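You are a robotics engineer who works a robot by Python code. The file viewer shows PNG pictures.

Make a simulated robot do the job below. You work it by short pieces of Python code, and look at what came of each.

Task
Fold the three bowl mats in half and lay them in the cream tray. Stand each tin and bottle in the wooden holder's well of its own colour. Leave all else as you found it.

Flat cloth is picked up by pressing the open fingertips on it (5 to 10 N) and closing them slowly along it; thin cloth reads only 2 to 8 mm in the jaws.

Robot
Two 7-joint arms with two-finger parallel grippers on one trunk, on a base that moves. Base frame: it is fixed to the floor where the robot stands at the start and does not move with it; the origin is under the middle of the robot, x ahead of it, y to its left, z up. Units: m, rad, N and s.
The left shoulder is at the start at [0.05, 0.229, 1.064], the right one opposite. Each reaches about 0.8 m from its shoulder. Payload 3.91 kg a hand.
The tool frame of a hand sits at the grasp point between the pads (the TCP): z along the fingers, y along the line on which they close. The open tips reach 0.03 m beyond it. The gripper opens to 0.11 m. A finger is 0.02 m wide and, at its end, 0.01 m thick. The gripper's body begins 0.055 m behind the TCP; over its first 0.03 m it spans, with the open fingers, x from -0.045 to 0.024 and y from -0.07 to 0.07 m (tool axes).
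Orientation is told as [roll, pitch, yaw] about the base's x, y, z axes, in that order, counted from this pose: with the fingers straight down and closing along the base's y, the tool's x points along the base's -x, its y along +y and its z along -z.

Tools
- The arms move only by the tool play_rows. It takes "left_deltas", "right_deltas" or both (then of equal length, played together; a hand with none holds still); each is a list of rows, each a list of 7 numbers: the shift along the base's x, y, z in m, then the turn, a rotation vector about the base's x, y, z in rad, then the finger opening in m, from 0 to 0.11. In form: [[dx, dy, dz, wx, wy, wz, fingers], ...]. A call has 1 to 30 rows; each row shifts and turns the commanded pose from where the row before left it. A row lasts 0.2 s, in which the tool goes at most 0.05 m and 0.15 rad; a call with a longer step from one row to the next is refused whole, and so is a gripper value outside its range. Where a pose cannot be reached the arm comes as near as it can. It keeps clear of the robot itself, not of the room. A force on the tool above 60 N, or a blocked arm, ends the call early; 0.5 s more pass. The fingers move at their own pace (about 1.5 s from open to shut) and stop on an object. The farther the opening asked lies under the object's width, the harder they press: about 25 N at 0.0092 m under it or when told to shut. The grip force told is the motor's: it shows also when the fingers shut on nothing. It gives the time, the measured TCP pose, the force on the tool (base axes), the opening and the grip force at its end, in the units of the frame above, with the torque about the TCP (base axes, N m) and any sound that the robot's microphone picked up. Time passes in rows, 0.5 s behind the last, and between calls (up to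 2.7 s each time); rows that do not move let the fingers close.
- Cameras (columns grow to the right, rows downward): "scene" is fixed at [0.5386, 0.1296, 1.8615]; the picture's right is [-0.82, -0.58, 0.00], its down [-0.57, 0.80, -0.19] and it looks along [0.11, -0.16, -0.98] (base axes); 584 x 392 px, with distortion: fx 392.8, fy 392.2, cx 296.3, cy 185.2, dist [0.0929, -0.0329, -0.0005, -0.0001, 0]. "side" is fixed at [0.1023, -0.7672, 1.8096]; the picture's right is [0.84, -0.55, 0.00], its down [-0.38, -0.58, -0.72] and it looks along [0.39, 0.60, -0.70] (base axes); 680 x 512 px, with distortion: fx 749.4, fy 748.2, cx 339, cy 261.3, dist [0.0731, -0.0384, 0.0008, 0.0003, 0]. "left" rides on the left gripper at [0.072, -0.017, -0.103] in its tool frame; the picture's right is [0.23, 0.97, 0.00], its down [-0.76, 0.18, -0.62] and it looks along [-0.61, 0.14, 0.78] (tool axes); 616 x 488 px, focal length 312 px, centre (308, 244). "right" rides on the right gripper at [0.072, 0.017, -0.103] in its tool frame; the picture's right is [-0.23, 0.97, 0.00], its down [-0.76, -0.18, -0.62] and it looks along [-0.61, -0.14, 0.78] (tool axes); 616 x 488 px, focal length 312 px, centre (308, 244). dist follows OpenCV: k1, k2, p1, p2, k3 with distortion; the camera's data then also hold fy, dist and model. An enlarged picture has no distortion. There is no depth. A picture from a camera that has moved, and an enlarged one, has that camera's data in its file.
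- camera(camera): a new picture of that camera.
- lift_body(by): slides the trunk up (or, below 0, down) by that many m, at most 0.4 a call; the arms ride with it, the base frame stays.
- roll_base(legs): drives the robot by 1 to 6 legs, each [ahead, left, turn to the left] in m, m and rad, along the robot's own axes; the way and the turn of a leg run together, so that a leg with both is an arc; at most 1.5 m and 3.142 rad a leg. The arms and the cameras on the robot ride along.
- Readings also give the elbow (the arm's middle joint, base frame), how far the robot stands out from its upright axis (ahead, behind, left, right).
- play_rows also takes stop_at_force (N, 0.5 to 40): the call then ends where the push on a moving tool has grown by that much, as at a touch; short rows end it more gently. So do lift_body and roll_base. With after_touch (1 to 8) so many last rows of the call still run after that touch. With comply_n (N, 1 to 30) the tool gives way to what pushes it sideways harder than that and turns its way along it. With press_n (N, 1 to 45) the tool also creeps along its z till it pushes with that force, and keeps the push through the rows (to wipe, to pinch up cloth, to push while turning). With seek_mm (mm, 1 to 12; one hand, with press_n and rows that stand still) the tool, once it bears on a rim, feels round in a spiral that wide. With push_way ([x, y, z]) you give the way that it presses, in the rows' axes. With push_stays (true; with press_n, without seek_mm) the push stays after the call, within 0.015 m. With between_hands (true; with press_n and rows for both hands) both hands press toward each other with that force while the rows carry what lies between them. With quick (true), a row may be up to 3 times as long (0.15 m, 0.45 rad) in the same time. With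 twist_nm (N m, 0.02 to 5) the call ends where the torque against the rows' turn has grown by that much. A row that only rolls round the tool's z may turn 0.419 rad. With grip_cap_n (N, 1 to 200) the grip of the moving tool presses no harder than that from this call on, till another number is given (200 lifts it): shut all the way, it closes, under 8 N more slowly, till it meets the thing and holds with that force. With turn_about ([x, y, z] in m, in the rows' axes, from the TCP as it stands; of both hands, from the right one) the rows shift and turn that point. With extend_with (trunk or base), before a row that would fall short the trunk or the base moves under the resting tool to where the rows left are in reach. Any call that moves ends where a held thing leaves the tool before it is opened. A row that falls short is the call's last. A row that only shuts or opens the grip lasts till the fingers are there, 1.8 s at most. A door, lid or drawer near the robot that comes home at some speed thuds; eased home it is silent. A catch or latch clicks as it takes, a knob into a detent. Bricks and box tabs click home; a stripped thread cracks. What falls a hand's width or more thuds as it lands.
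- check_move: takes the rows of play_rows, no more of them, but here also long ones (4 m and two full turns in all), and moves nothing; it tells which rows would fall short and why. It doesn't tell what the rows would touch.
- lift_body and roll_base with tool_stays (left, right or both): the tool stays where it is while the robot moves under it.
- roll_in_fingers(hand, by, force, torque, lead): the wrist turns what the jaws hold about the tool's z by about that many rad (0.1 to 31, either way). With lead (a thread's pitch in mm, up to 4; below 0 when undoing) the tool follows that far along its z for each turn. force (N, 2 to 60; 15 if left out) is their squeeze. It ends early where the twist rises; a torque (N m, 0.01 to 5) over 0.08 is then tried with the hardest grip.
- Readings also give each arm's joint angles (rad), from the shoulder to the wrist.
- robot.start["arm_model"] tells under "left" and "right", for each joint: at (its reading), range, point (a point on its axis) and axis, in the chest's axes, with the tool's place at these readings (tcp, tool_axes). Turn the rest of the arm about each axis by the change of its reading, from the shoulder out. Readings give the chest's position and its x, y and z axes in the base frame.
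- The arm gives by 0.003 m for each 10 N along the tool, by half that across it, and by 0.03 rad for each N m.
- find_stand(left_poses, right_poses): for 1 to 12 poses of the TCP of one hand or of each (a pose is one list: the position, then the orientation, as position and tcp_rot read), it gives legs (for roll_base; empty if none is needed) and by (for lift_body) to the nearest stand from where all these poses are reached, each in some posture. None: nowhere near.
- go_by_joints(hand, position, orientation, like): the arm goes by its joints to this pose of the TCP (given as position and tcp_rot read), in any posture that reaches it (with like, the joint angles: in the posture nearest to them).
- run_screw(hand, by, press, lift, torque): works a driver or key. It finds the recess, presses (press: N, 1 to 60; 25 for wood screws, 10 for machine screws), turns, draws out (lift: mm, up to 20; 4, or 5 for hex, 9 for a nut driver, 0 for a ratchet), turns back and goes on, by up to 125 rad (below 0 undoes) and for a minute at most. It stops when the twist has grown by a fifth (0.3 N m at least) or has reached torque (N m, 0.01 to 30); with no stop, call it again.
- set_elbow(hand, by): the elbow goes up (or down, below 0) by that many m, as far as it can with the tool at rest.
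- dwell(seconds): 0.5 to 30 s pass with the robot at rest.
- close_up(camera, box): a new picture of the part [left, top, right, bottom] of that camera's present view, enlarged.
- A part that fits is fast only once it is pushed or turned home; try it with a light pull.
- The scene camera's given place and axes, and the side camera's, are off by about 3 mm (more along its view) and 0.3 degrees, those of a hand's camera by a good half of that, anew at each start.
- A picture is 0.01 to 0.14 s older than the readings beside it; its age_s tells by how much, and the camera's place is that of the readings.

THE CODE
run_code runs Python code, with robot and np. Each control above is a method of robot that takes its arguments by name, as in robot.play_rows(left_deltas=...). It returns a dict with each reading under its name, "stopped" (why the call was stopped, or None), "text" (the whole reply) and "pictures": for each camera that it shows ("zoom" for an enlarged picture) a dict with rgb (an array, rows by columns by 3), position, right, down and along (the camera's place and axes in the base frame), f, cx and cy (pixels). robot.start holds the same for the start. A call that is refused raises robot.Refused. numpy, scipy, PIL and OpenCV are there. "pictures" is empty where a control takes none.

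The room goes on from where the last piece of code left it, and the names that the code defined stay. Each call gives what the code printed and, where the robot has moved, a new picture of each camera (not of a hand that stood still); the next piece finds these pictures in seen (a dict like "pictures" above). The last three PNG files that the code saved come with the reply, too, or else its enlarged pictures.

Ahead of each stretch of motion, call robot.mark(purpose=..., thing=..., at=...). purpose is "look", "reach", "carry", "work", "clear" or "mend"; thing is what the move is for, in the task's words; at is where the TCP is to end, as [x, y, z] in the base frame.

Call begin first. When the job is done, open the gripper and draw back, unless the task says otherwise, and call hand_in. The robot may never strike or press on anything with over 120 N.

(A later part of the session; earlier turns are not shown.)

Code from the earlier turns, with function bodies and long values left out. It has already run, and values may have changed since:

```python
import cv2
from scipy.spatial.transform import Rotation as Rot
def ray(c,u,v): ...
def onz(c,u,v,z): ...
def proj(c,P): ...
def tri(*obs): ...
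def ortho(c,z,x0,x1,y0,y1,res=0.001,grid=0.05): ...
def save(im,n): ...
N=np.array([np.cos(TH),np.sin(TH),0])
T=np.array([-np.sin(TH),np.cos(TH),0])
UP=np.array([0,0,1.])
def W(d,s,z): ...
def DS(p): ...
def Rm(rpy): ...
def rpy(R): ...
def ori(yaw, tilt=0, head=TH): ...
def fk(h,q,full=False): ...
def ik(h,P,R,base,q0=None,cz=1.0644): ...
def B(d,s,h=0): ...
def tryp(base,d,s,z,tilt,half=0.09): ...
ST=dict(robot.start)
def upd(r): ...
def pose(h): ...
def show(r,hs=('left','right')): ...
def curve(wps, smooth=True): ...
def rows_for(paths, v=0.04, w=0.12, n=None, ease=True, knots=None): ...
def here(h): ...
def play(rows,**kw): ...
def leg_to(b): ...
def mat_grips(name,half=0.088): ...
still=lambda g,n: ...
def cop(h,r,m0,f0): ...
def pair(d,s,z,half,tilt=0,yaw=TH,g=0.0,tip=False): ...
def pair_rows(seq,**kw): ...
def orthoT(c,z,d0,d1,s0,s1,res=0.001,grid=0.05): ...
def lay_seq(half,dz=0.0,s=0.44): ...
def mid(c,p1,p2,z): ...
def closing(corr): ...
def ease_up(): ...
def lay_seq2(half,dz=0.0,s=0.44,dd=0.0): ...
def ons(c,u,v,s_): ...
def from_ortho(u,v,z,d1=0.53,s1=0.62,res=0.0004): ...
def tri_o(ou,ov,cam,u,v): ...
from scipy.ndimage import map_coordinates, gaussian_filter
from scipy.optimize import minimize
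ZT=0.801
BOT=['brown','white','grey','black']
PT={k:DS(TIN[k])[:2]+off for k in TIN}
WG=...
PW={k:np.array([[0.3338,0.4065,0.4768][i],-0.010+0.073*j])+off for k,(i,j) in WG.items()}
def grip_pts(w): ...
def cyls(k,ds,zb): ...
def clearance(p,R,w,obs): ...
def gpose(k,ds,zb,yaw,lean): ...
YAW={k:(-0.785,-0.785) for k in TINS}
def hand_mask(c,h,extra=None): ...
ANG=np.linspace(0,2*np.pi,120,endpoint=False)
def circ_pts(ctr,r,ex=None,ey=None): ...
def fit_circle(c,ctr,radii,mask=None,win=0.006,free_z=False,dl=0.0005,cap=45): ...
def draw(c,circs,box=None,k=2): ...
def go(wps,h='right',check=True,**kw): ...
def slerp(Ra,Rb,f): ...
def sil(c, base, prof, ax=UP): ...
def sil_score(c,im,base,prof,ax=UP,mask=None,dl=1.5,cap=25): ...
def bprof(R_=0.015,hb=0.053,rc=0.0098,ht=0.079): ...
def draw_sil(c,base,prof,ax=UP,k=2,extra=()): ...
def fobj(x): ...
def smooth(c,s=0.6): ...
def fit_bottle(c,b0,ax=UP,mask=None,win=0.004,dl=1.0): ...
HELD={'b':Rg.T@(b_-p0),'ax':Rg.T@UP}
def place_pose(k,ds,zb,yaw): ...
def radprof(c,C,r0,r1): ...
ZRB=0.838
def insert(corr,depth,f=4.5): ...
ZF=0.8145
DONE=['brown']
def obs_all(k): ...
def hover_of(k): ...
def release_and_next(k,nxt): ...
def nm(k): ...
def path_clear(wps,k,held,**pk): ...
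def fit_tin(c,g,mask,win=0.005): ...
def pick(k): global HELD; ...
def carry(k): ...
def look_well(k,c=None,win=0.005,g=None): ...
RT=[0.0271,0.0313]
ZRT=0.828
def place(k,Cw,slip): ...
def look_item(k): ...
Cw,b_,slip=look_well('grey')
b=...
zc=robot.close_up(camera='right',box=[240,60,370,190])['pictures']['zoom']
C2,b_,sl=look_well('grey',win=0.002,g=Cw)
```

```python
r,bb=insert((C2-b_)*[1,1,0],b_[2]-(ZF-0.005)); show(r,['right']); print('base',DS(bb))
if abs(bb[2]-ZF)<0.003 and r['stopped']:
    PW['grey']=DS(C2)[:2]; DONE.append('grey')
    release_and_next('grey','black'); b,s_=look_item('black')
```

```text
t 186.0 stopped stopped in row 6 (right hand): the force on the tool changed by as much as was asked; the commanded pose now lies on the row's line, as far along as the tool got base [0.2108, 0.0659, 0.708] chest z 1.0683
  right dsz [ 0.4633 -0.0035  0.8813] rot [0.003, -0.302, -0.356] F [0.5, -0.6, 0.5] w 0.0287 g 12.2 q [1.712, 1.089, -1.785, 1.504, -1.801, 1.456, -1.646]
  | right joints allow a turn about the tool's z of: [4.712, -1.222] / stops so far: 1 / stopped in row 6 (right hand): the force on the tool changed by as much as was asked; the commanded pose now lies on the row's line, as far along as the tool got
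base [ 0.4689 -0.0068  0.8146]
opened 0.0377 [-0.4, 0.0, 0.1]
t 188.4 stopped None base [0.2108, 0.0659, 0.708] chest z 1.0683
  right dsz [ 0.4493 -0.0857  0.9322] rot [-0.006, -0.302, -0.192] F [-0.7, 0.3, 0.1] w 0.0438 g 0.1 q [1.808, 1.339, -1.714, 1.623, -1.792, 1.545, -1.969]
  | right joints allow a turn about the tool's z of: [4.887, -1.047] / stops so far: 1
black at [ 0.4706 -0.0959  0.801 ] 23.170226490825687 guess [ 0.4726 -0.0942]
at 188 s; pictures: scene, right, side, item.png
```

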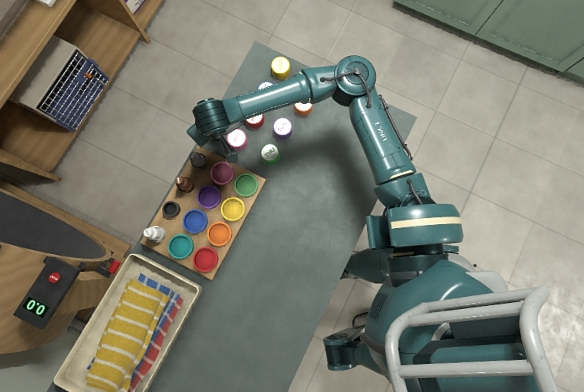

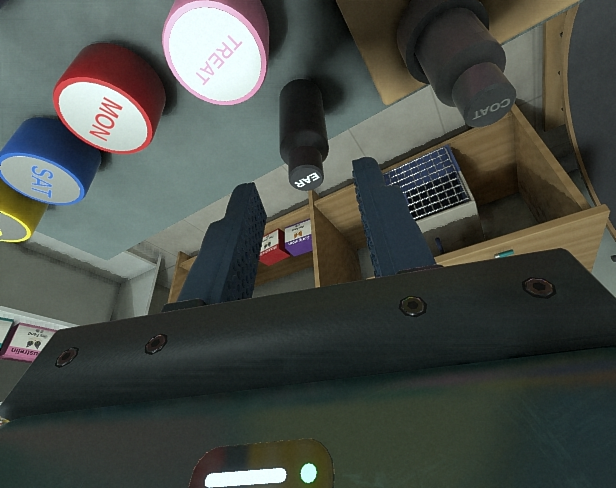

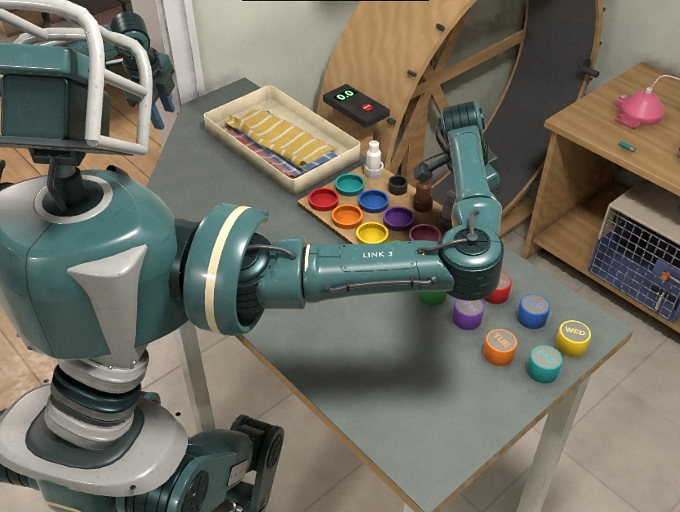

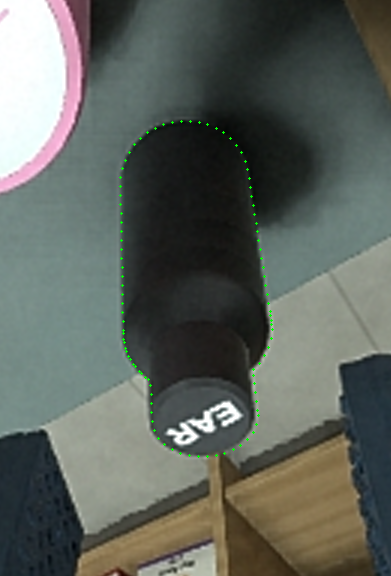

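```python
PT['black']=DS(b)[:2]
for y in(-0.7,-0.5,-0.3,-0.1): print(y,clearance(*gpose('black',PW['black'],ZF,y,0.3),0.038,obs_all('black')))
YAW['black']=(-0.35,-0.55)
pick('black')
def carry_black(k='black'):
    p0,Rg=pose('right'); pp,Rp=place_pose(k,PW[k],ZF,YAW[k][1])
    robot.mark(purpose='carry',thing=nm(k),at=list(pp))
    u=(pp-p0)*[1,1,0]; u/=np.linalg.norm(u)
    wps=[(p0+UP*0.07,Rg,0.0),(p0+UP*0.116+u*0.04,slerp(Rg,Rp,0.1),0.0),(pp*[1,1,0]-u*0.04+UP*(p0[2]+0.116),slerp(Rg,Rp,0.88),0.0),(pp+UP*0.066,Rp,0.0)]
    cl=path_clear(wps,k,True,v=0.032); print('carry clearance',cl); assert cl[0]>0.01
    r=go(wps,v=0.032); show(r,['right'])
carry_black(); Cw,b_,slip=look_well('black')
```

```text
-0.7 (0.0194, 'white')
-0.5 (0.0163, 'white')
-0.3 (0.0159, 'white')
-0.1 (0.018, 'white')
way down (0.0168, 'grey', 5)
t 191.4 stopped None base [0.2108, 0.0659, 0.708] chest z 1.0683
  right dsz [ 0.4659 -0.0939  0.867 ] rot [0.004, -0.3, -0.199] F [-0.3, -0.1, 0.1] w 0.0287 g 11.8 q [1.67, 1.325, -1.756, 1.552, -1.819, 1.356, -1.976]
  | right joints allow a turn about the tool's z of: [4.887, -1.047] / stops so far: 1
in hand [ 0.014  -0.0005  0.0647] 18.10283264932753
carry clearance (0.0194, 'held-brown', 10)
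t 194.5 stopped None base [0.2108, 0.0659, 0.708] chest z 1.0681
  right dsz [0.4638 0.1419 0.9465] rot [0.004, -0.301, -0.4] F [-0.3, -0.1, -0.3] w 0.0287 g 12.0 q [1.763, 0.661, -1.71, 1.196, -1.723, 1.62, -1.525]
  | right joints allow a turn about the tool's z of: [4.538, -1.396] / stops so far: 1
well [0.4685 0.1403 0.838 ] (np.float64(21.32775944184492), np.float64(0.7791666666666667)) guess [0.4685 0.139 ] held at [0.4686 0.1386 0.8805] slip [-0.0001 -0.0001  0.    ] 23.873265708365093
at 194 s; pictures: scene, right, side, fit.png
```

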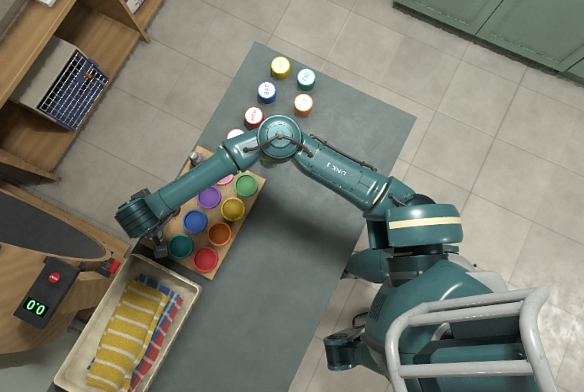

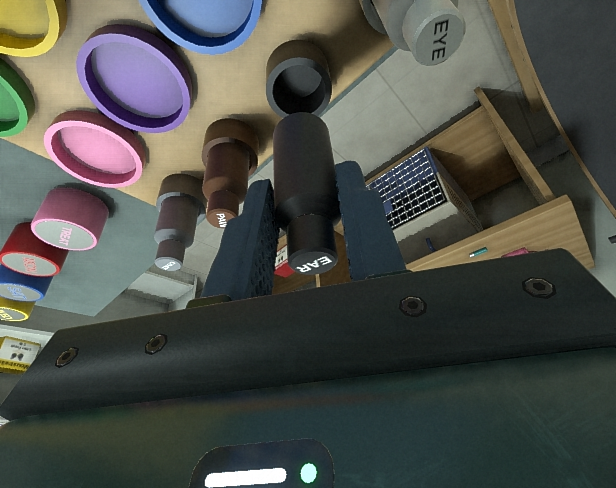

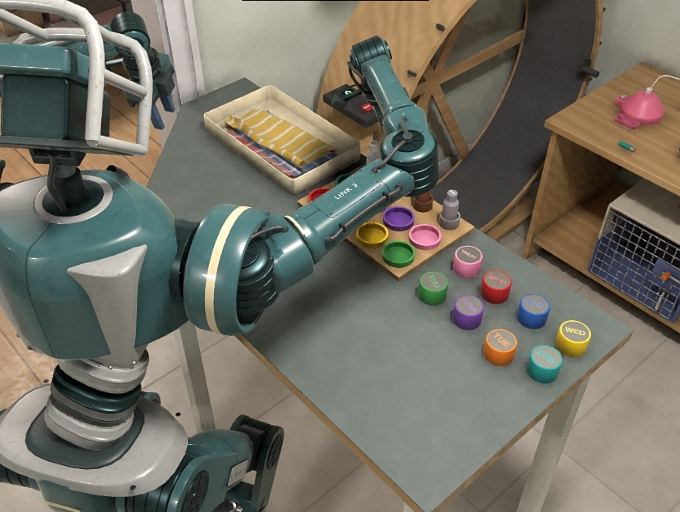

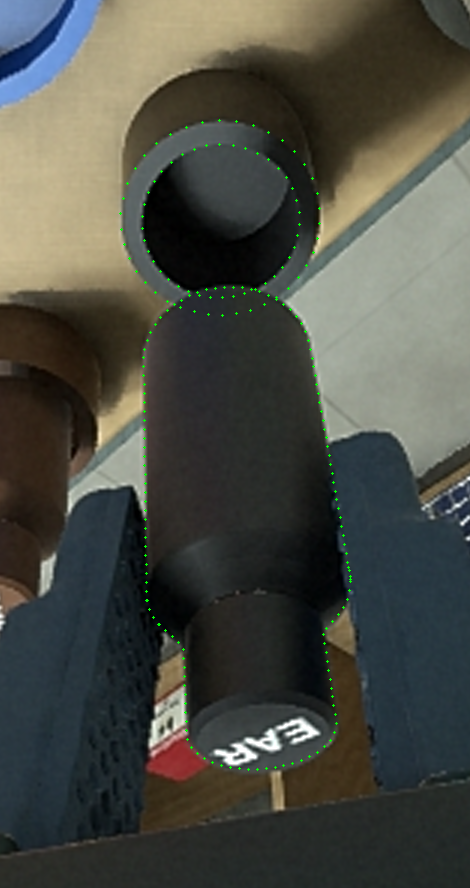

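```python
def place(k,Cw,slip):
    HELD['b']=HELD['b']+slip*0.7
    zr=ZRB if k in BOT else ZRT
    pp,Rp=place_pose(k,DS(Cw)[:2],zr+0.006,YAW[k][1])
    r=go([(pp,Rp,0.0)],n=5)
    C2,b_,sl=look_well(k,win=0.002,g=Cw)
    tgt=C2 if np.linalg.norm(C2-Cw)<0.0022 else Cw
    p1,R1=pose('right'); bb=p1+R1@HELD['b']; bb=(bb+b_)/2
    corr=(tgt-bb)*[1,1,0]; print('corr',corr)
    r,bb=insert(corr,bb[2]-(ZF-0.005)); show(r,['right']); print('base',DS(bb))
    if r['stopped'] and ZF+0.003<bb[2]<zr-0.0025:
        r,bb=insert((tgt-bb)*[1,1,0],bb[2]-(ZF-0.005)); show(r,['right']); print('base',DS(bb))
    ok=abs(bb[2]-ZF)<0.003 and r['stopped'] is not None
    if ok: PW[k]=DS(tgt)[:2]; DONE.append(k)
    return ok
def release_and_next(k,nxt):
    p0,R0_=pose('right'); wo=0.038 if k in BOT else 0.058
    robot.mark(purpose='clear',thing=nm(k),at=list(p0-R0_[:,2]*0.06))
    r=play({'right_deltas':still(wo,1)})
    if r['right_width']<wo-0.003: r=play({'right_deltas':still(wo,1)})
    print('opened',r['right_width'],r['right_wrist_force'])
    p,R,hv=hover_of(nxt); wn=0.063
    robot.mark(purpose='reach',thing=nm(nxt),at=list(p))
    a_=p0-R0_[:,2]*(0.035 if k in BOT else 0.024); b_=p0-R0_[:,2]*(0.075 if k in BOT else 0.046); b_=b_+(hv-b_)*np.array([0.06,0.06,0])
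    m_=(b_+hv)/2; m_[2]=max(b_[2],hv[2])+0.006
    if k in BOT: m_=m_-N*0.03
    wps=[(a_,R0_,wo),(b_,slerp(R0_,R,0.03),wo),(m_,slerp(R0_,R,0.55),wn),(hv,R,wn)]
    cl=path_clear(wps,k,False,v=0.036); print('reach clearance',cl); assert cl[0]>0.005
    r=go(wps,v=0.036); show(r,['right'])
    return r
if place('black',Cw,slip):
    release_and_next('black','pink'); b,s_=look_item('pink')
```

```text
well [0.4688 0.1397 0.838 ] (np.float64(19.158228824013158), np.float64(0.475)) guess [0.4685 0.139 ] held at [0.4683 0.1401 0.8436] slip [ 0.0002 -0.     -0.0001] 21.6655029296875
corr [ 0.0004 -0.0002 -0.    ]
t 198.1 stopped stopped in row 8 (right hand): the force on the tool changed by as much as was asked; the commanded pose now lies on the row's line, as far along as the tool got base [0.2108, 0.0659, 0.708] chest z 1.068
  right dsz [0.465  0.1433 0.8807] rot [-0.005, -0.297, -0.398] F [0.4, -0.7, 0.7] w 0.0287 g 11.5 q [1.651, 0.658, -1.737, 1.196, -1.765, 1.513, -1.491]
  | right joints allow a turn about the tool's z of: [4.538, -1.396] / stops so far: 1 / stopped in row 8 (right hand): the force on the tool changed by as much as was asked; the commanded pose now lies on the row's line, as far along as the tool got
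base [0.4693 0.1396 0.8147]
opened 0.0377 [-0.2, 0.0, -0.1]
reach clearance (0.014, 'white', 0)
t 201.5 stopped None base [0.2108, 0.0659, 0.708] chest z 1.0681
  right dsz [ 0.4105 -0.1065  0.9065] rot [0.002, -0.002, -0.634] F [0.0, -0.1, 0.1] w 0.062 g 0.2 q [1.696, 1.398, -1.628, 1.557, -1.553, 1.634, -1.646]
  | right joints allow a turn about the tool's z of: [4.538, -1.222] / stops so far: 1
pink at [ 0.4093 -0.1077  0.841 ] (np.float64(30.90999755859375), np.float64(1.0)) guess [ 0.4108 -0.1061]
at 201 s; pictures: scene, right, side, fit.png, item.png
```

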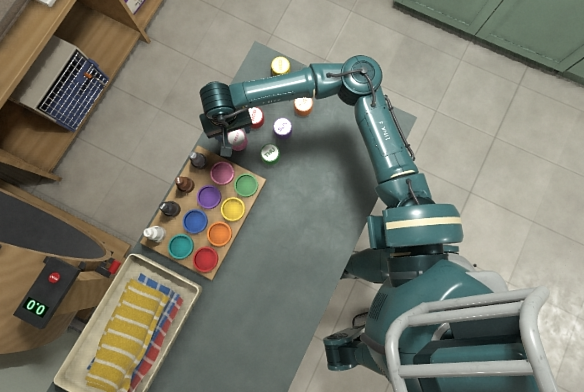

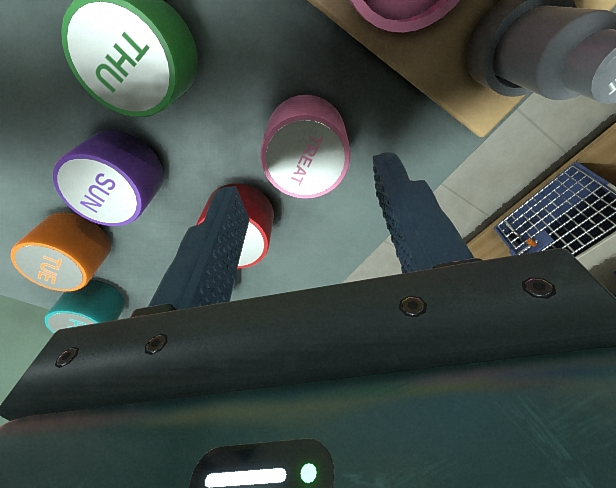

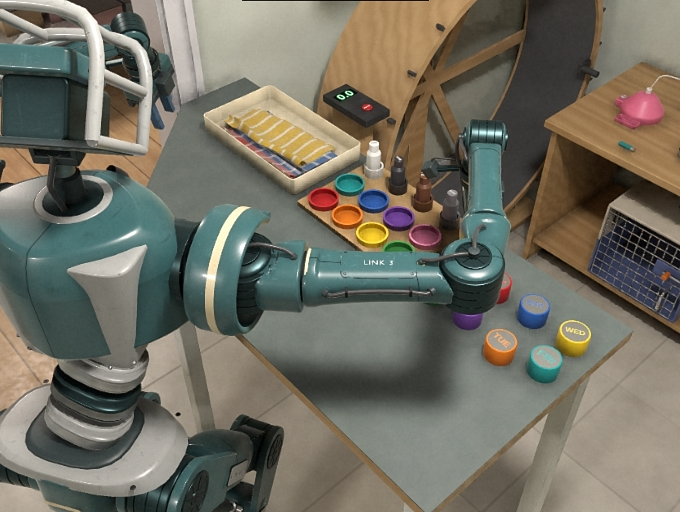

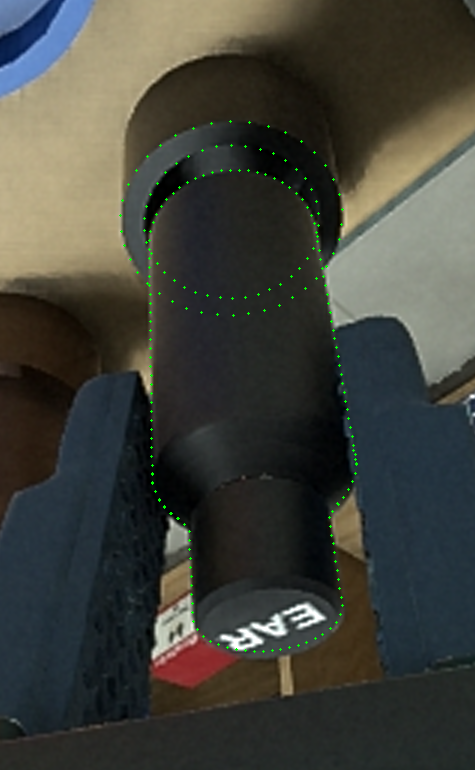

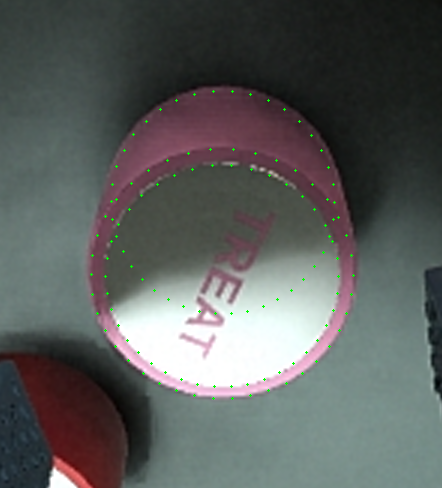

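```python
c=seen['right']; im=smooth(c); m=hand_mask(c,'right')
for kk in('pink','purple','green'):
    C,s_=fit_tin(c,W(*PT[kk],ZT+0.04),m); b0=C-UP*0.04
    f=lambda x:-sil_score(c,im,b0+np.array([x[0],x[1],0])*1e-3,[(0.0005,0.025+x[2]*1e-3),(0.0395+x[3]*1e-3,0.025+x[2]*1e-3)],UP,m,1.0)
    res=minimize(f,np.zeros(4),method='Nelder-Mead',options={'initial_simplex':np.vstack([np.zeros(4),np.diag([0.5,0.5,0.3,1])]),'xatol':0.03,'fatol':0.01})
    Cf,s2=fit_circle(c,C,[0.0222],mask=m,win=0.001,free_z=True)
    print(kk,DS(C),res.x,res.fun,'label radius',radprof(c,C,0.020,0.0274),'free z',DS(Cf))
```

```text
pink [ 0.4093 -0.1077  0.841 ] [ 0.1027  0.0363  1.1492 -2.8271] -23.79247807521446 label radius (np.float64(0.0224), np.float64(0.0249)) free z [ 0.4091 -0.1074  0.8418]
purple [ 0.3121 -0.1928  0.841 ] [-0.4477 -1.9307  1.2179 -3.2374] -19.65279748304835 label radius (np.float64(0.0223), np.float64(0.025)) free z [ 0.3126 -0.1919  0.842 ]
green [ 0.3089 -0.1121  0.841 ] [-0.2737  0.4078  0.215   0.1911] -18.32175200840212 label radius (np.float64(0.0225), np.float64(0.0251)) free z [ 0.3095 -0.1114  0.8425]
at 201 s; pictures: none, as the robot has not moved
```

```python
def cyls(k,ds,zb):
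    return [(ds,0.0151,zb,zb+0.060),(ds,0.0101,zb,zb+0.081)] if k in BOT else [(ds,0.026,zb,zb+0.040)]
PT['pink']=DS(b)[:2]
for kk in ('purple','green','red','blue','orange','teal','yellow'): PT[kk]=PT[kk]+np.array([-0.0015,-0.001])
pick('pink'); carry('pink'); Cw,b_,slip=look_well('pink')
```

```text
way down (0.0128, 'red', 5)
t 204.2 stopped None base [0.2108, 0.0659, 0.708] chest z 1.0681
  right dsz [ 0.41   -0.1082  0.852 ] rot [-0.004, -0.002, -0.635] F [0.1, -0.3, 0.2] w 0.05 g 12.5 q [1.585, 1.398, -1.669, 1.555, -1.569, 1.491, -1.648]
  | right joints allow a turn about the tool's z of: [4.538, -1.222] / stops so far: 1
in hand [ 0.0002 -0.0003  0.051 ] (np.float64(30.787540211397058), np.float64(0.85))
carry clearance (0.016, 'red', 0)
t 206.1 stopped None base [0.2108, 0.0659, 0.708] chest z 1.0683
  right dsz [ 0.398  -0.0067  0.9223] rot [0.005, 0.003, -0.635] F [0.1, -0.1, -0.5] w 0.05 g 12.4 q [1.745, 1.199, -1.66, 1.597, -1.503, 1.637, -1.405]
  | right joints allow a turn about the tool's z of: [4.363, -1.571] / stops so far: 1
well [ 0.399  -0.0054  0.828 ] (np.float64(23.607882140112704), np.float64(0.5083333333333333)) guess [ 0.3982 -0.007 ] held at [ 0.3978 -0.0065  0.8713] slip [-0.      0.0001  0.    ] (np.float64(31.61579206878064), np.float64(0.85))
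at 206 s; pictures: scene, right, side, fit.png
```

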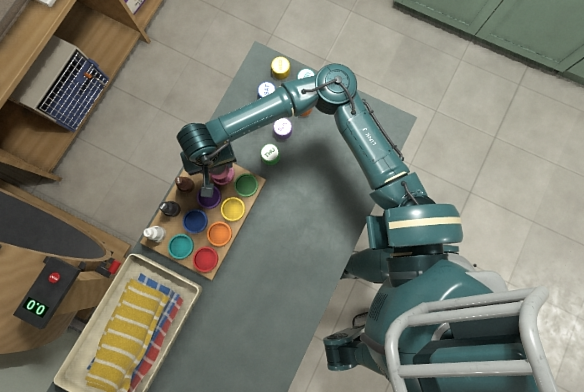

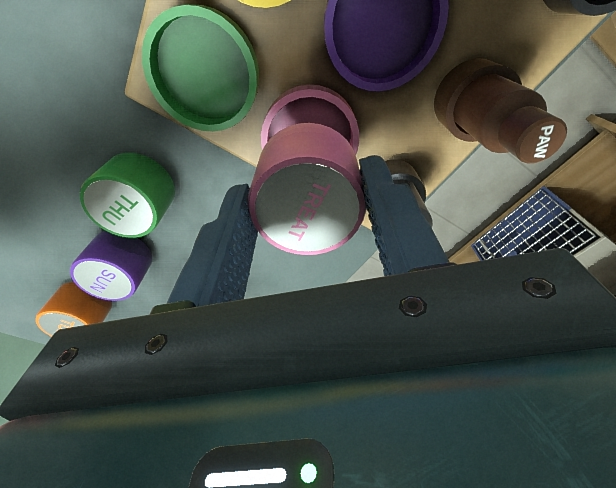

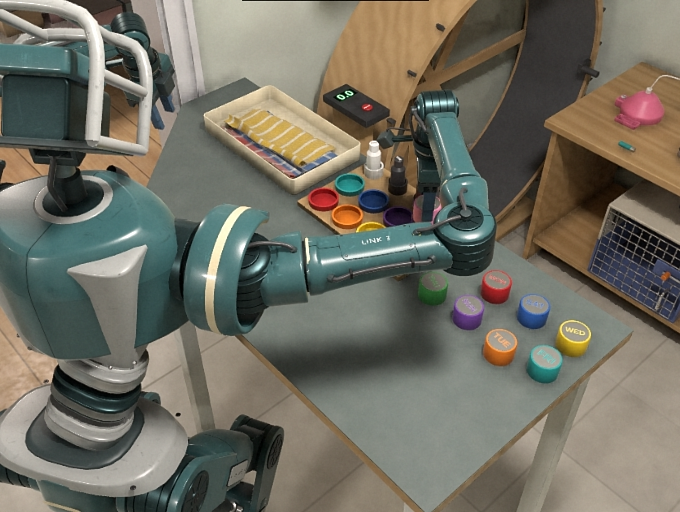

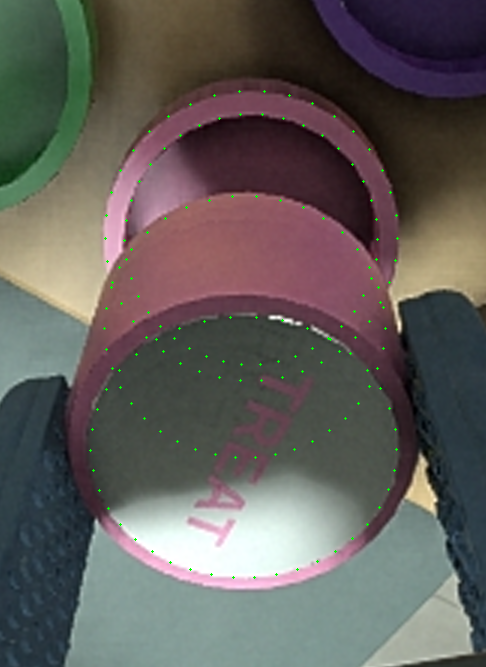

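```python
c=seen['right']; m=hand_mask(c,'right')
for zr in(0.828,0.830):
    Cg,s1=fit_circle(c,W(*PW['green'],zr),RT,mask=m,cap=25); Cp,s2=fit_circle(c,W(*PW['purple'],zr),RT,mask=m,cap=25)
    g,p_=DS(Cg),DS(Cp); print(zr,g,p_,s1,s2,'diag/√2',np.linalg.norm(g-p_)/2**0.5,'pink pred',p_[0],g[1],radprof(c,Cg,0.025,0.0335))
Cf,_=fit_circle(c,Cg,RT,mask=m,win=0.001,cap=25,free_z=True); print(DS(Cf))
```

```text
0.828 [ 0.3258 -0.0056  0.828 ] [0.4    0.0674 0.828 ] (np.float64(21.77266845703125), np.float64(1.0)) (np.float64(20.287744809503426), np.float64(0.6083333333333333)) diag/√2 0.07363848280878031 pink pred 0.40001941553637144 -0.005645653494412368 (np.float64(0.0275), np.float64(0.0317))
0.83 [ 0.3261 -0.0051  0.83  ] [0.3994 0.0676 0.83  ] (np.float64(22.96012980143229), np.float64(1.0)) (np.float64(21.861100706335616), np.float64(0.6083333333333333)) diag/√2 0.07299496317649147 pink pred 0.3994125637840435 -0.005101981987000567 (np.float64(0.0273), np.float64(0.0314))
[ 0.3262 -0.0049  0.8308]
at 206 s; pictures: none, as the robot has not moved
```

```python
ZRT=0.8303
for kk,(i,j) in WG.items():
    if kk not in BOT: PW[kk]=np.array([0.3262+0.0728*i,-0.0051+0.0728*j])
Cw,b_,slip=look_well('pink',c=seen['right'])
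Cw=(Cw+W(*PW['pink'],ZRT))/2
if place('pink',Cw,slip):
    release_and_next('pink','blue'); b,s_=look_item('blue')
```

```text
well [ 0.3987 -0.0051  0.8303] (np.float64(23.833870180191532), np.float64(0.5166666666666667)) guess [ 0.399  -0.0051] held at [ 0.3979 -0.0065  0.8713] slip [-0.0001  0.0001  0.    ] (np.float64(31.447619868259803), np.float64(0.85))
well [ 0.3994 -0.0049  0.8303] (np.float64(20.653238075657896), np.float64(0.3958333333333333)) guess [ 0.399  -0.0051] held at [ 0.3991 -0.0051  0.8352] slip [ 0.      0.0001 -0.    ] (np.float64(32.58792174096201), np.float64(0.85))
corr [ 0.0003  0.0003 -0.    ]
t 209.3 stopped stopped in row 6 (right hand): the force on the tool changed by as much as was asked; the commanded pose now lies on the row's line, as far along as the tool got base [0.2108, 0.0659, 0.708] chest z 1.0683
  right dsz [ 0.4    -0.005   0.8658] rot [-0.002, 0.0, -0.636] F [-0.1, 0.0, 0.5] w 0.05 g 12.1 q [1.63, 1.192, -1.688, 1.593, -1.55, 1.51, -1.401]
  | right joints allow a turn about the tool's z of: [4.363, -1.571] / stops so far: 1 / stopped in row 6 (right hand): the force on the tool changed by as much as was asked; the commanded pose now lies on the row's line, as far along as the tool got
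base [ 0.3997 -0.0051  0.8148]
opened 0.058 [-0.3, -0.3, 0.2]
reach clearance (0.0173, 'purpleW', 0)
t 212.5 stopped None base [0.2108, 0.0659, 0.708] chest z 1.0684
  right dsz [ 0.4002 -0.2673  0.9071] rot [-0.002, -0.002, -0.634] F [0.0, 0.2, 0.1] w 0.061 g 0.1 q [1.66, 1.649, -1.559, 1.395, -1.597, 1.67, -2.061]
  | right joints allow a turn about the tool's z of: [5.061, -0.873] / stops so far: 1
blue at [ 0.4012 -0.2674  0.841 ] (np.float64(31.1909912109375), np.float64(1.0)) guess [ 0.401  -0.2673]
at 213 s; pictures: scene, right, side, fit.png, item.png
```

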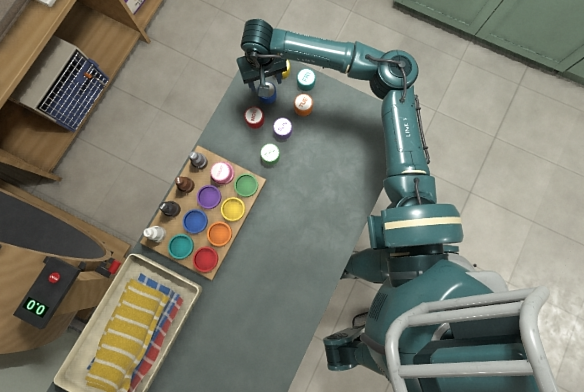

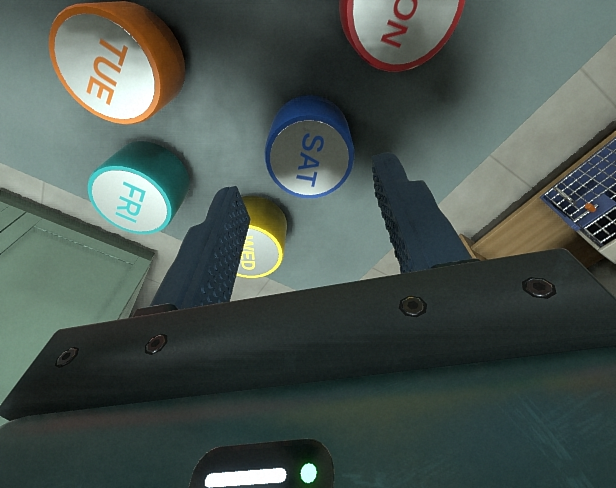

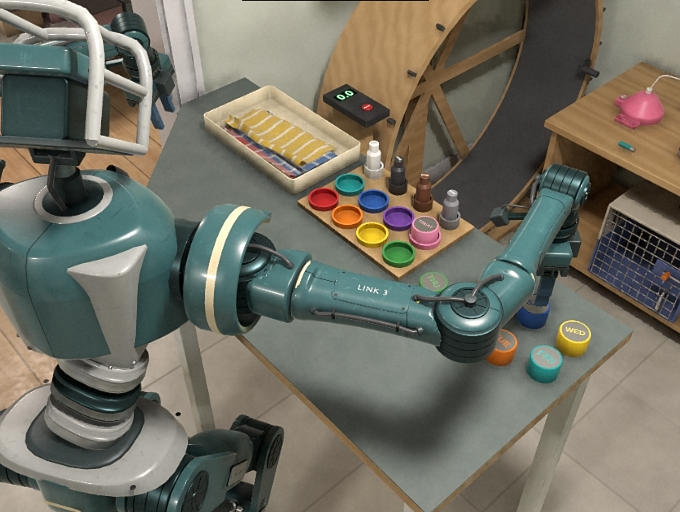

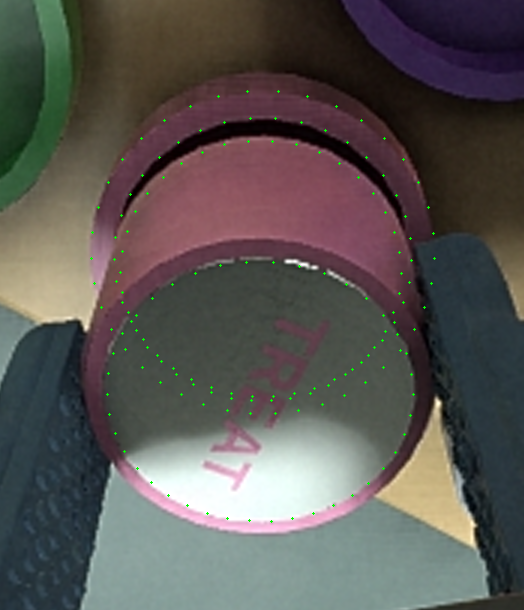

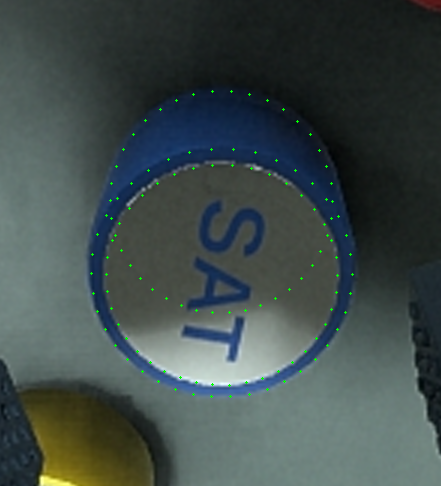

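```python
PT['blue']=DS(b)[:2]
pick('blue'); carry('blue'); Cw,b_,slip=look_well('blue')
```

```text
way down (0.0224, 'yellow', 5)
t 215.4 stopped None base [0.2108, 0.0659, 0.708] chest z 1.0684
  right dsz [ 0.4014 -0.267   0.8523] rot [0.0, 0.007, -0.635] F [0.2, -0.3, 0.1] w 0.0498 g 11.8 q [1.559, 1.646, -1.644, 1.382, -1.548, 1.491, -2.066]
  | right joints allow a turn about the tool's z of: [5.061, -0.873] / stops so far: 1
in hand [-0.0015 -0.0006  0.0513] (np.float64(32.781117263349515), np.float64(0.8583333333333333))
carry clearance (0.0252, 'held-red', 2)
t 218.9 stopped None base [0.2108, 0.0659, 0.708] chest z 1.0678
  right dsz [0.3981 0.142  0.9217] rot [0.002, -0.003, -0.635] F [0.1, -0.2, -0.7] w 0.0498 g 11.8 q [1.693, 0.789, -1.625, 1.379, -1.496, 1.62, -1.215]
  | right joints allow a turn about the tool's z of: [4.189, -1.745] / stops so far: 1
well [0.3991 0.1409 0.8303] (np.float64(20.50977571345558), np.float64(0.5041666666666667)) guess [0.399  0.1405] held at [0.3991 0.1408 0.8704] slip [0.     0.0003 0.    ] (np.float64(34.775201001213595), np.float64(0.8583333333333333))
at 219 s; pictures: scene, right, side, fit.png
```

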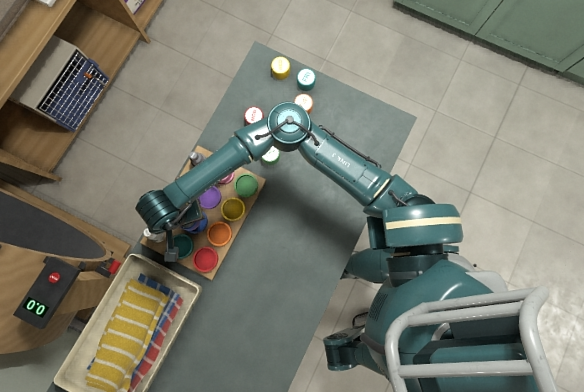

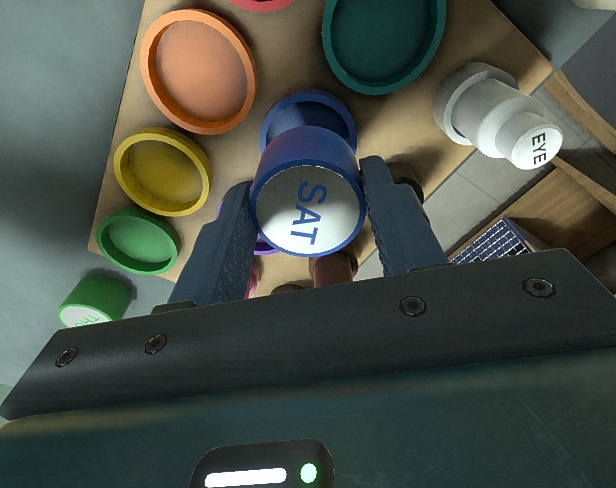

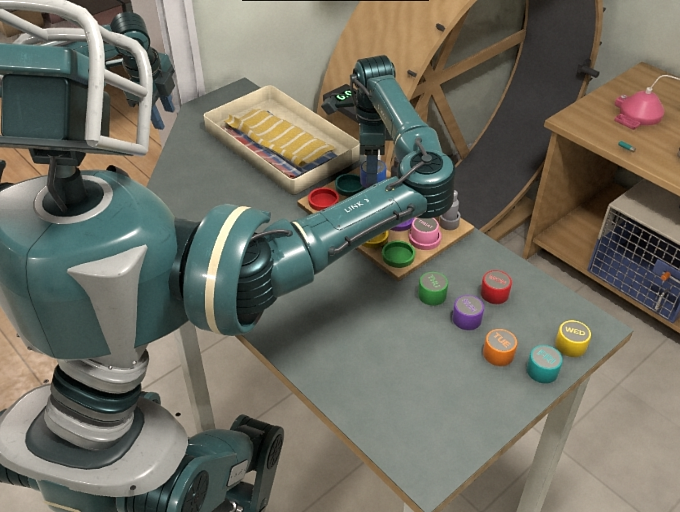

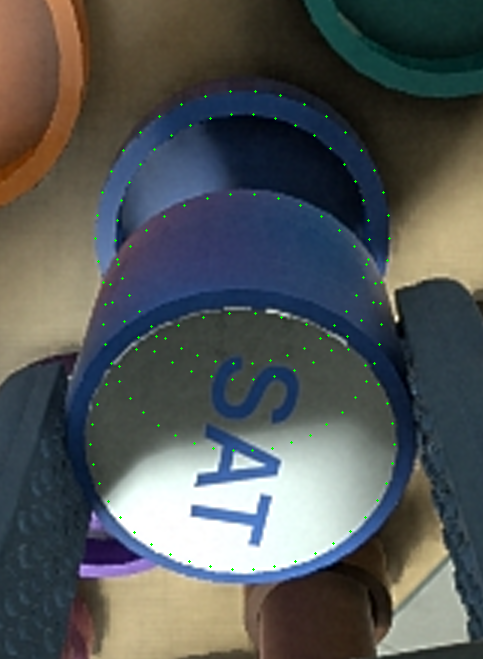

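```python
if place('blue',Cw,slip):
    release_and_next('blue','purple'); b,s_=look_item('purple')
```

```text
well [0.3993 0.1406 0.8303] (np.float64(19.563244508044555), np.float64(0.42083333333333334)) guess [0.399  0.1405] held at [0.4    0.1404 0.8359] slip [0. 0. 0.] (np.float64(33.60066889790655), np.float64(0.8583333333333333))
corr [-0.0007  0.0001 -0.    ]
t 221.9 stopped stopped in row 5 (right hand): the force on the tool changed by as much as was asked; the commanded pose now lies on the row's line, as far along as the tool got base [0.2108, 0.0659, 0.708] chest z 1.0678
  right dsz [0.3985 0.1418 0.8753] rot [0.002, -0.003, -0.635] F [0.2, -0.5, -0.3] w 0.0497 g 11.2 q [1.611, 0.794, -1.644, 1.388, -1.538, 1.532, -1.211]
  | right joints allow a turn about the tool's z of: [4.189, -1.745] / stops so far: 1 / stopped in row 5 (right hand): the force on the tool changed by as much as was asked; the commanded pose now lies on the row's line, as far along as the tool got
base [0.3994 0.1404 0.824 ]
t 222.9 stopped stopped in row 3 (right hand): the force on the tool changed by as much as was asked; the commanded pose now lies on the row's line, as far along as the tool got base [0.2108, 0.0659, 0.708] chest z 1.0678
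  right dsz [0.3984 0.1424 0.8751] rot [0.002, -0.002, -0.635] F [0.0, -0.7, -0.1] w 0.0497 g 11.6 q [1.609, 0.792, -1.642, 1.386, -1.539, 1.532, -1.211]
  | right joints allow a turn about the tool's z of: [4.189, -1.745] / stops so far: 1 / stopped in row 3 (right hand): the force on the tool changed by as much as was asked; the commanded pose now lies on the row's line, as far along as the tool got
base [0.3993 0.1411 0.8238]
at 223 s; pictures: scene, right, side, fit.png
```

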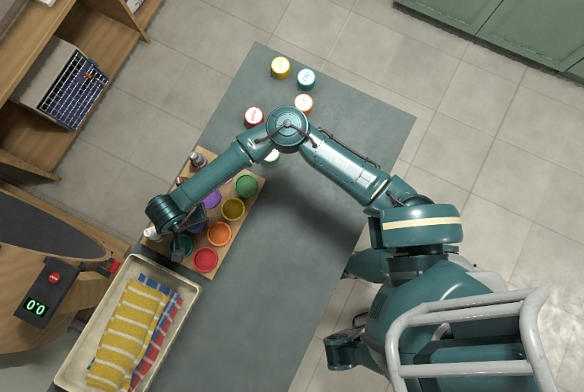

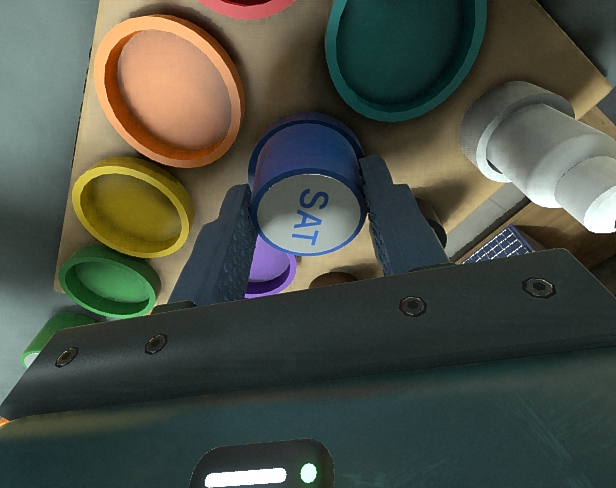

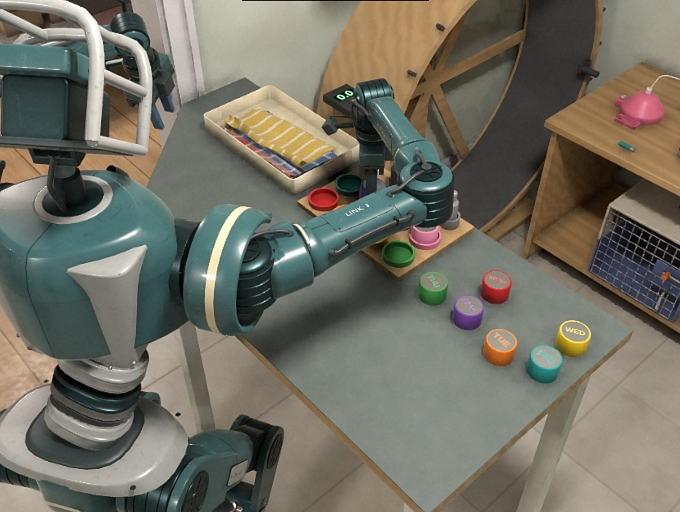

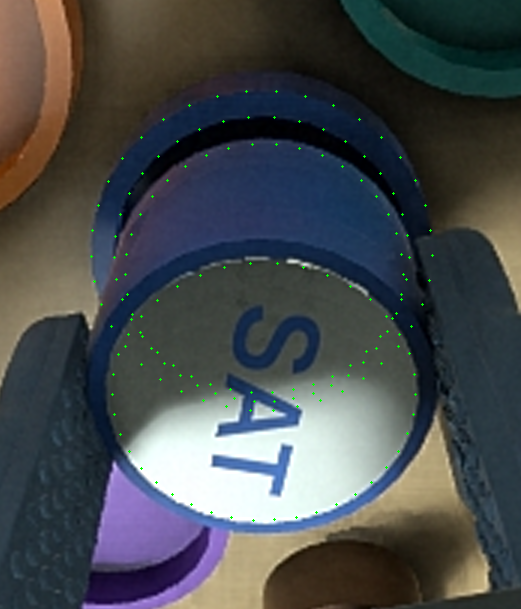

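```python
print(ST['right_moment'])
c=seen['right']; p1,R1=pose('right'); m=hand_mask(c,'right'); im=smooth(c)
zc=robot.close_up(camera='right',box=[220,90,400,270])['pictures']['zoom']
def fit_tilt(c,top0,R1,m):
    im=smooth(c)
    def geo(x):
        ax=Rot.from_rotvec(R1[:,1]*x[2]*0.02).apply(R1@HELD['ax']); C=top0+R1[:,0]*x[0]*1e-3+R1[:,1]*x[1]*1e-3+R1[:,2]*x[3]*1e-3
        ey=R1[:,1]; ex=np.cross(ey,ax); ex/=np.linalg.norm(ex); ey=np.cross(ax,ex); return C,ax,ex,ey
    def sc(x):
        C,ax,ex,ey=geo(x); v=[]
        for r_ in(0.0218,0.0229):
            uv=proj(c,circ_pts(C,r_,ex,ey)); v.append(np.stack([map_coordinates(im[...,j],[uv[:,1],uv[:,0]],order=1) for j in range(3)],-1))
        g=np.linalg.norm(v[0]-v[1],axis=1); return -(45*np.tanh(g/45)).mean()
    best=None
    for t0 in(-10,-6,-3,0,3,6,10):
      for x0 in(-2,0,2):
        st=np.array([x0,0,t0,0.]); res=minimize(sc,st,method='Nelder-Mead',options={'initial_simplex':st+np.vstack([np.zeros(4),np.diag([1,0.5,2,1.])]),'xatol':0.03,'fatol':0.01})
        if best is None or res.fun<best.fun: best=res
    return best,geo(best.x)
top0=p1+R1@(HELD['b']+HELD['ax']*0.04)
res,(C,ax,ex,ey)=fit_tilt(c,top0,R1,m); print(res.x,res.fun,'tilt rad',res.x[2]*0.02,'top',DS(C),'axis(d,s)',ax@N,ax@T,'base',DS(C-ax*0.04))
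imz=zc['rgb'].copy()
for P in(circ_pts(C,0.0223,ex,ey),circ_pts(C-ax*0.04,0.0258,ex,ey),circ_pts(W(0.3992,0.1407,ZRT),0.0271),circ_pts(W(0.3992,0.1407,ZRT),0.0313)):
    for u in proj(zc,P)[::2]: cv2.circle(imz,tuple(int(round(t)) for t in u),1,(0,255,0),-1)
save(np.hstack([zc['rgb'],imz]),'a.png')
zs=robot.close_up(camera='side',box=[335,150,420,220])['pictures']['zoom']; save(zs['rgb'],'b.png')
zs2=robot.close_up(camera='scene',box=[160,185,230,255])['pictures']['zoom']; save(zs2['rgb'],'c.png')
```

```text
[0.01, 0.03, 0.0]
[-0.4691  0.2496  6.0324 -2.4428] -43.188026428222656 tilt rad 0.12064755831865873 top [0.3995 0.1411 0.8663] axis(d,s) 0.07732947273278065 -0.08023448025613979 base [0.3964 0.1443 0.8265]
at 223 s; pictures: a.png, b.png, c.png
```

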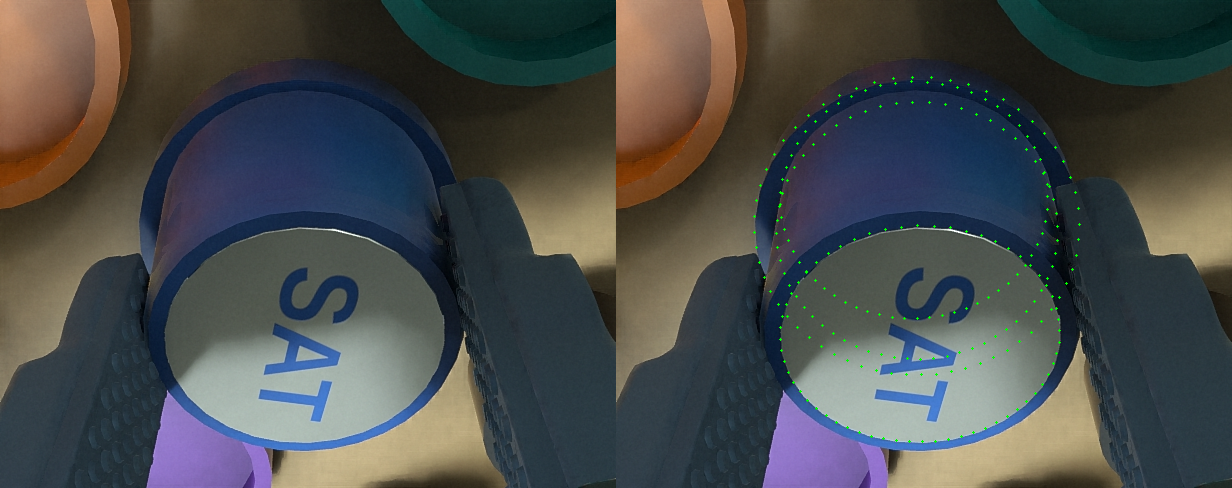

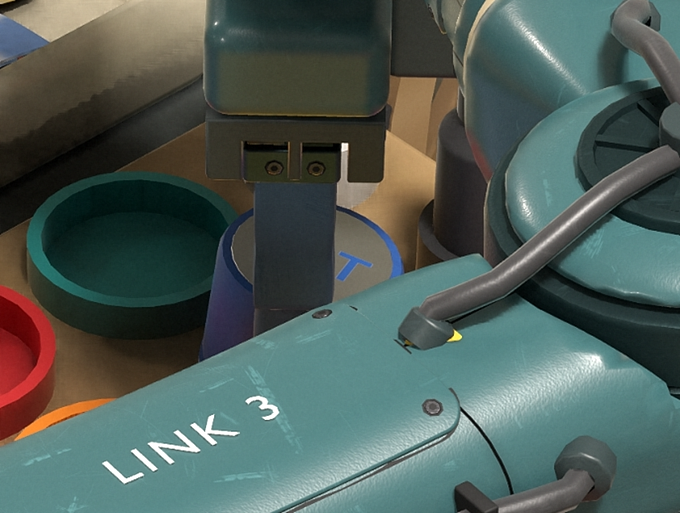

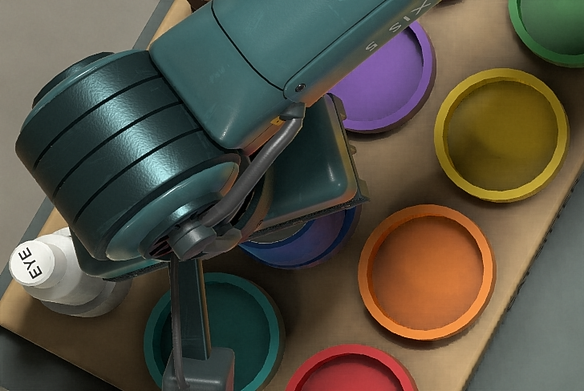

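```python
def tin_geo(p1,R1,x,top_t,ax_t):
    ax=Rot.from_rotvec(R1[:,1]*x[3]*0.02).apply(R1@ax_t); C=p1+R1@(top_t+np.array(x[:3])*1e-3)
    ex=np.cross(R1[:,1],ax); ex/=np.linalg.norm(ex); ey=np.cross(ax,ex); return C,ax,ex,ey
def ring_edge(c,im,C,ex,ey,r_,m,sel=None,dl=0.0005,cap=40):
    v=[];ok=np.ones(len(ANG),bool) if sel is None else sel.copy()
    for q in(r_-dl,r_+dl):
        uv=proj(c,circ_pts(C,q,ex,ey)); v.append(np.stack([map_coordinates(im[...,j],[uv[:,1],uv[:,0]],order=1,mode='nearest') for j in range(3)],-1))
        if m is not None: ok&=m[np.clip(uv[:,1].astype(int),0,m.shape[0]-1),np.clip(uv[:,0].astype(int),0,m.shape[1]-1)]>0
    g=np.linalg.norm(v[0]-v[1],axis=1); return (cap*np.tanh(g/cap)*ok).sum()/max(ok.sum(),5)
RL=0.0221; RS=0.0257
def fit_held(c,p1,R1,top_t,ax_t,starts=((0,0,0,0),),free_tilt=True,m=None):
    im=smooth(c); near=np.cos(ANG)
    def sc(x):
        if not free_tilt: x=np.r_[x[:3],0]
        C,ax,ex,ey=tin_geo(p1,R1,x,top_t,ax_t); sg=np.sign(ex@R1[:,0]); sel=near*sg>0.35
        return -(ring_edge(c,im,C,ex,ey,RL,None)+ring_edge(c,im,C-ax*0.0392,ex,ey,RS,m,sel,cap=20))
    best=None
    for st in starts:
        st=np.array(st,float); res=minimize(sc,st,method='Nelder-Mead',options={'initial_simplex':st+np.vstack([np.zeros(4),np.diag([0.7,0.4,1,1.])]),'xatol':0.03,'fatol':0.01})
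        if best is None or res.fun<best.fun: best=res
    x=best.x if free_tilt else np.r_[best.x[:3],0]
    return x,best.fun,tin_geo(p1,R1,x,top_t,ax_t)
top_t=HELD['b']+HELD['ax']*0.04
x,f,(C,ax,ex,ey)=fit_held(zc,p1,R1,top_t,HELD['ax'],starts=[(x0,0,z0,t0) for x0 in(-2,0) for z0 in(-2,-4) for t0 in(3,5,7)])
print(x,f,'tilt',x[3]*0.02,DS(C),DS(C-ax*0.04))
imz=zc['rgb'].copy()
for P in(circ_pts(C,RL,ex,ey),circ_pts(C-ax*0.0392,RS,ex,ey),circ_pts(C-ax*0.001,RS,ex,ey)):
    for u in proj(zc,P)[::2]: cv2.circle(imz,tuple(int(round(t)) for t in u),1,(0,255,0),-1)
save(imz,'a.png')
# standing tins seen from two heights: label radius and top height in the camera's frame
import os; print(sorted(os.listdir('.'))[-25:])
for kk in('orange','yellow','green'):
    Cc,s_=fit_circle(c,W(*PW[kk],ZRT),RT,mask=m,cap=25,free_z=True); print(kk,DS(Cc),s_)
```

```text
[-0.5116  0.1806 -2.632   4.724 ] -57.23640569592199 tilt 0.09448032629415427 [0.3994 0.1411 0.8664] [0.3971 0.1435 0.8266]
['.link', '.mark', '.new', '.shown', 'a.png', 'b.png', 'c.png', 'fit.png', 'item.png', 'left.png', 'now.json', 'o1.png', 'o2.png', 'o3.png', 'pics', 'printed.txt', 'right.png']
orange [0.3266 0.1409 0.8307] (np.float64(24.122182210286457), np.float64(1.0))
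yellow [0.3261 0.0679 0.8296] (np.float64(23.898493673949115), np.float64(0.9416666666666667))
green [ 0.3259 -0.0053  0.8288] (np.float64(17.75590439383865), np.float64(0.5875))
at 223 s; pictures: a.png
```

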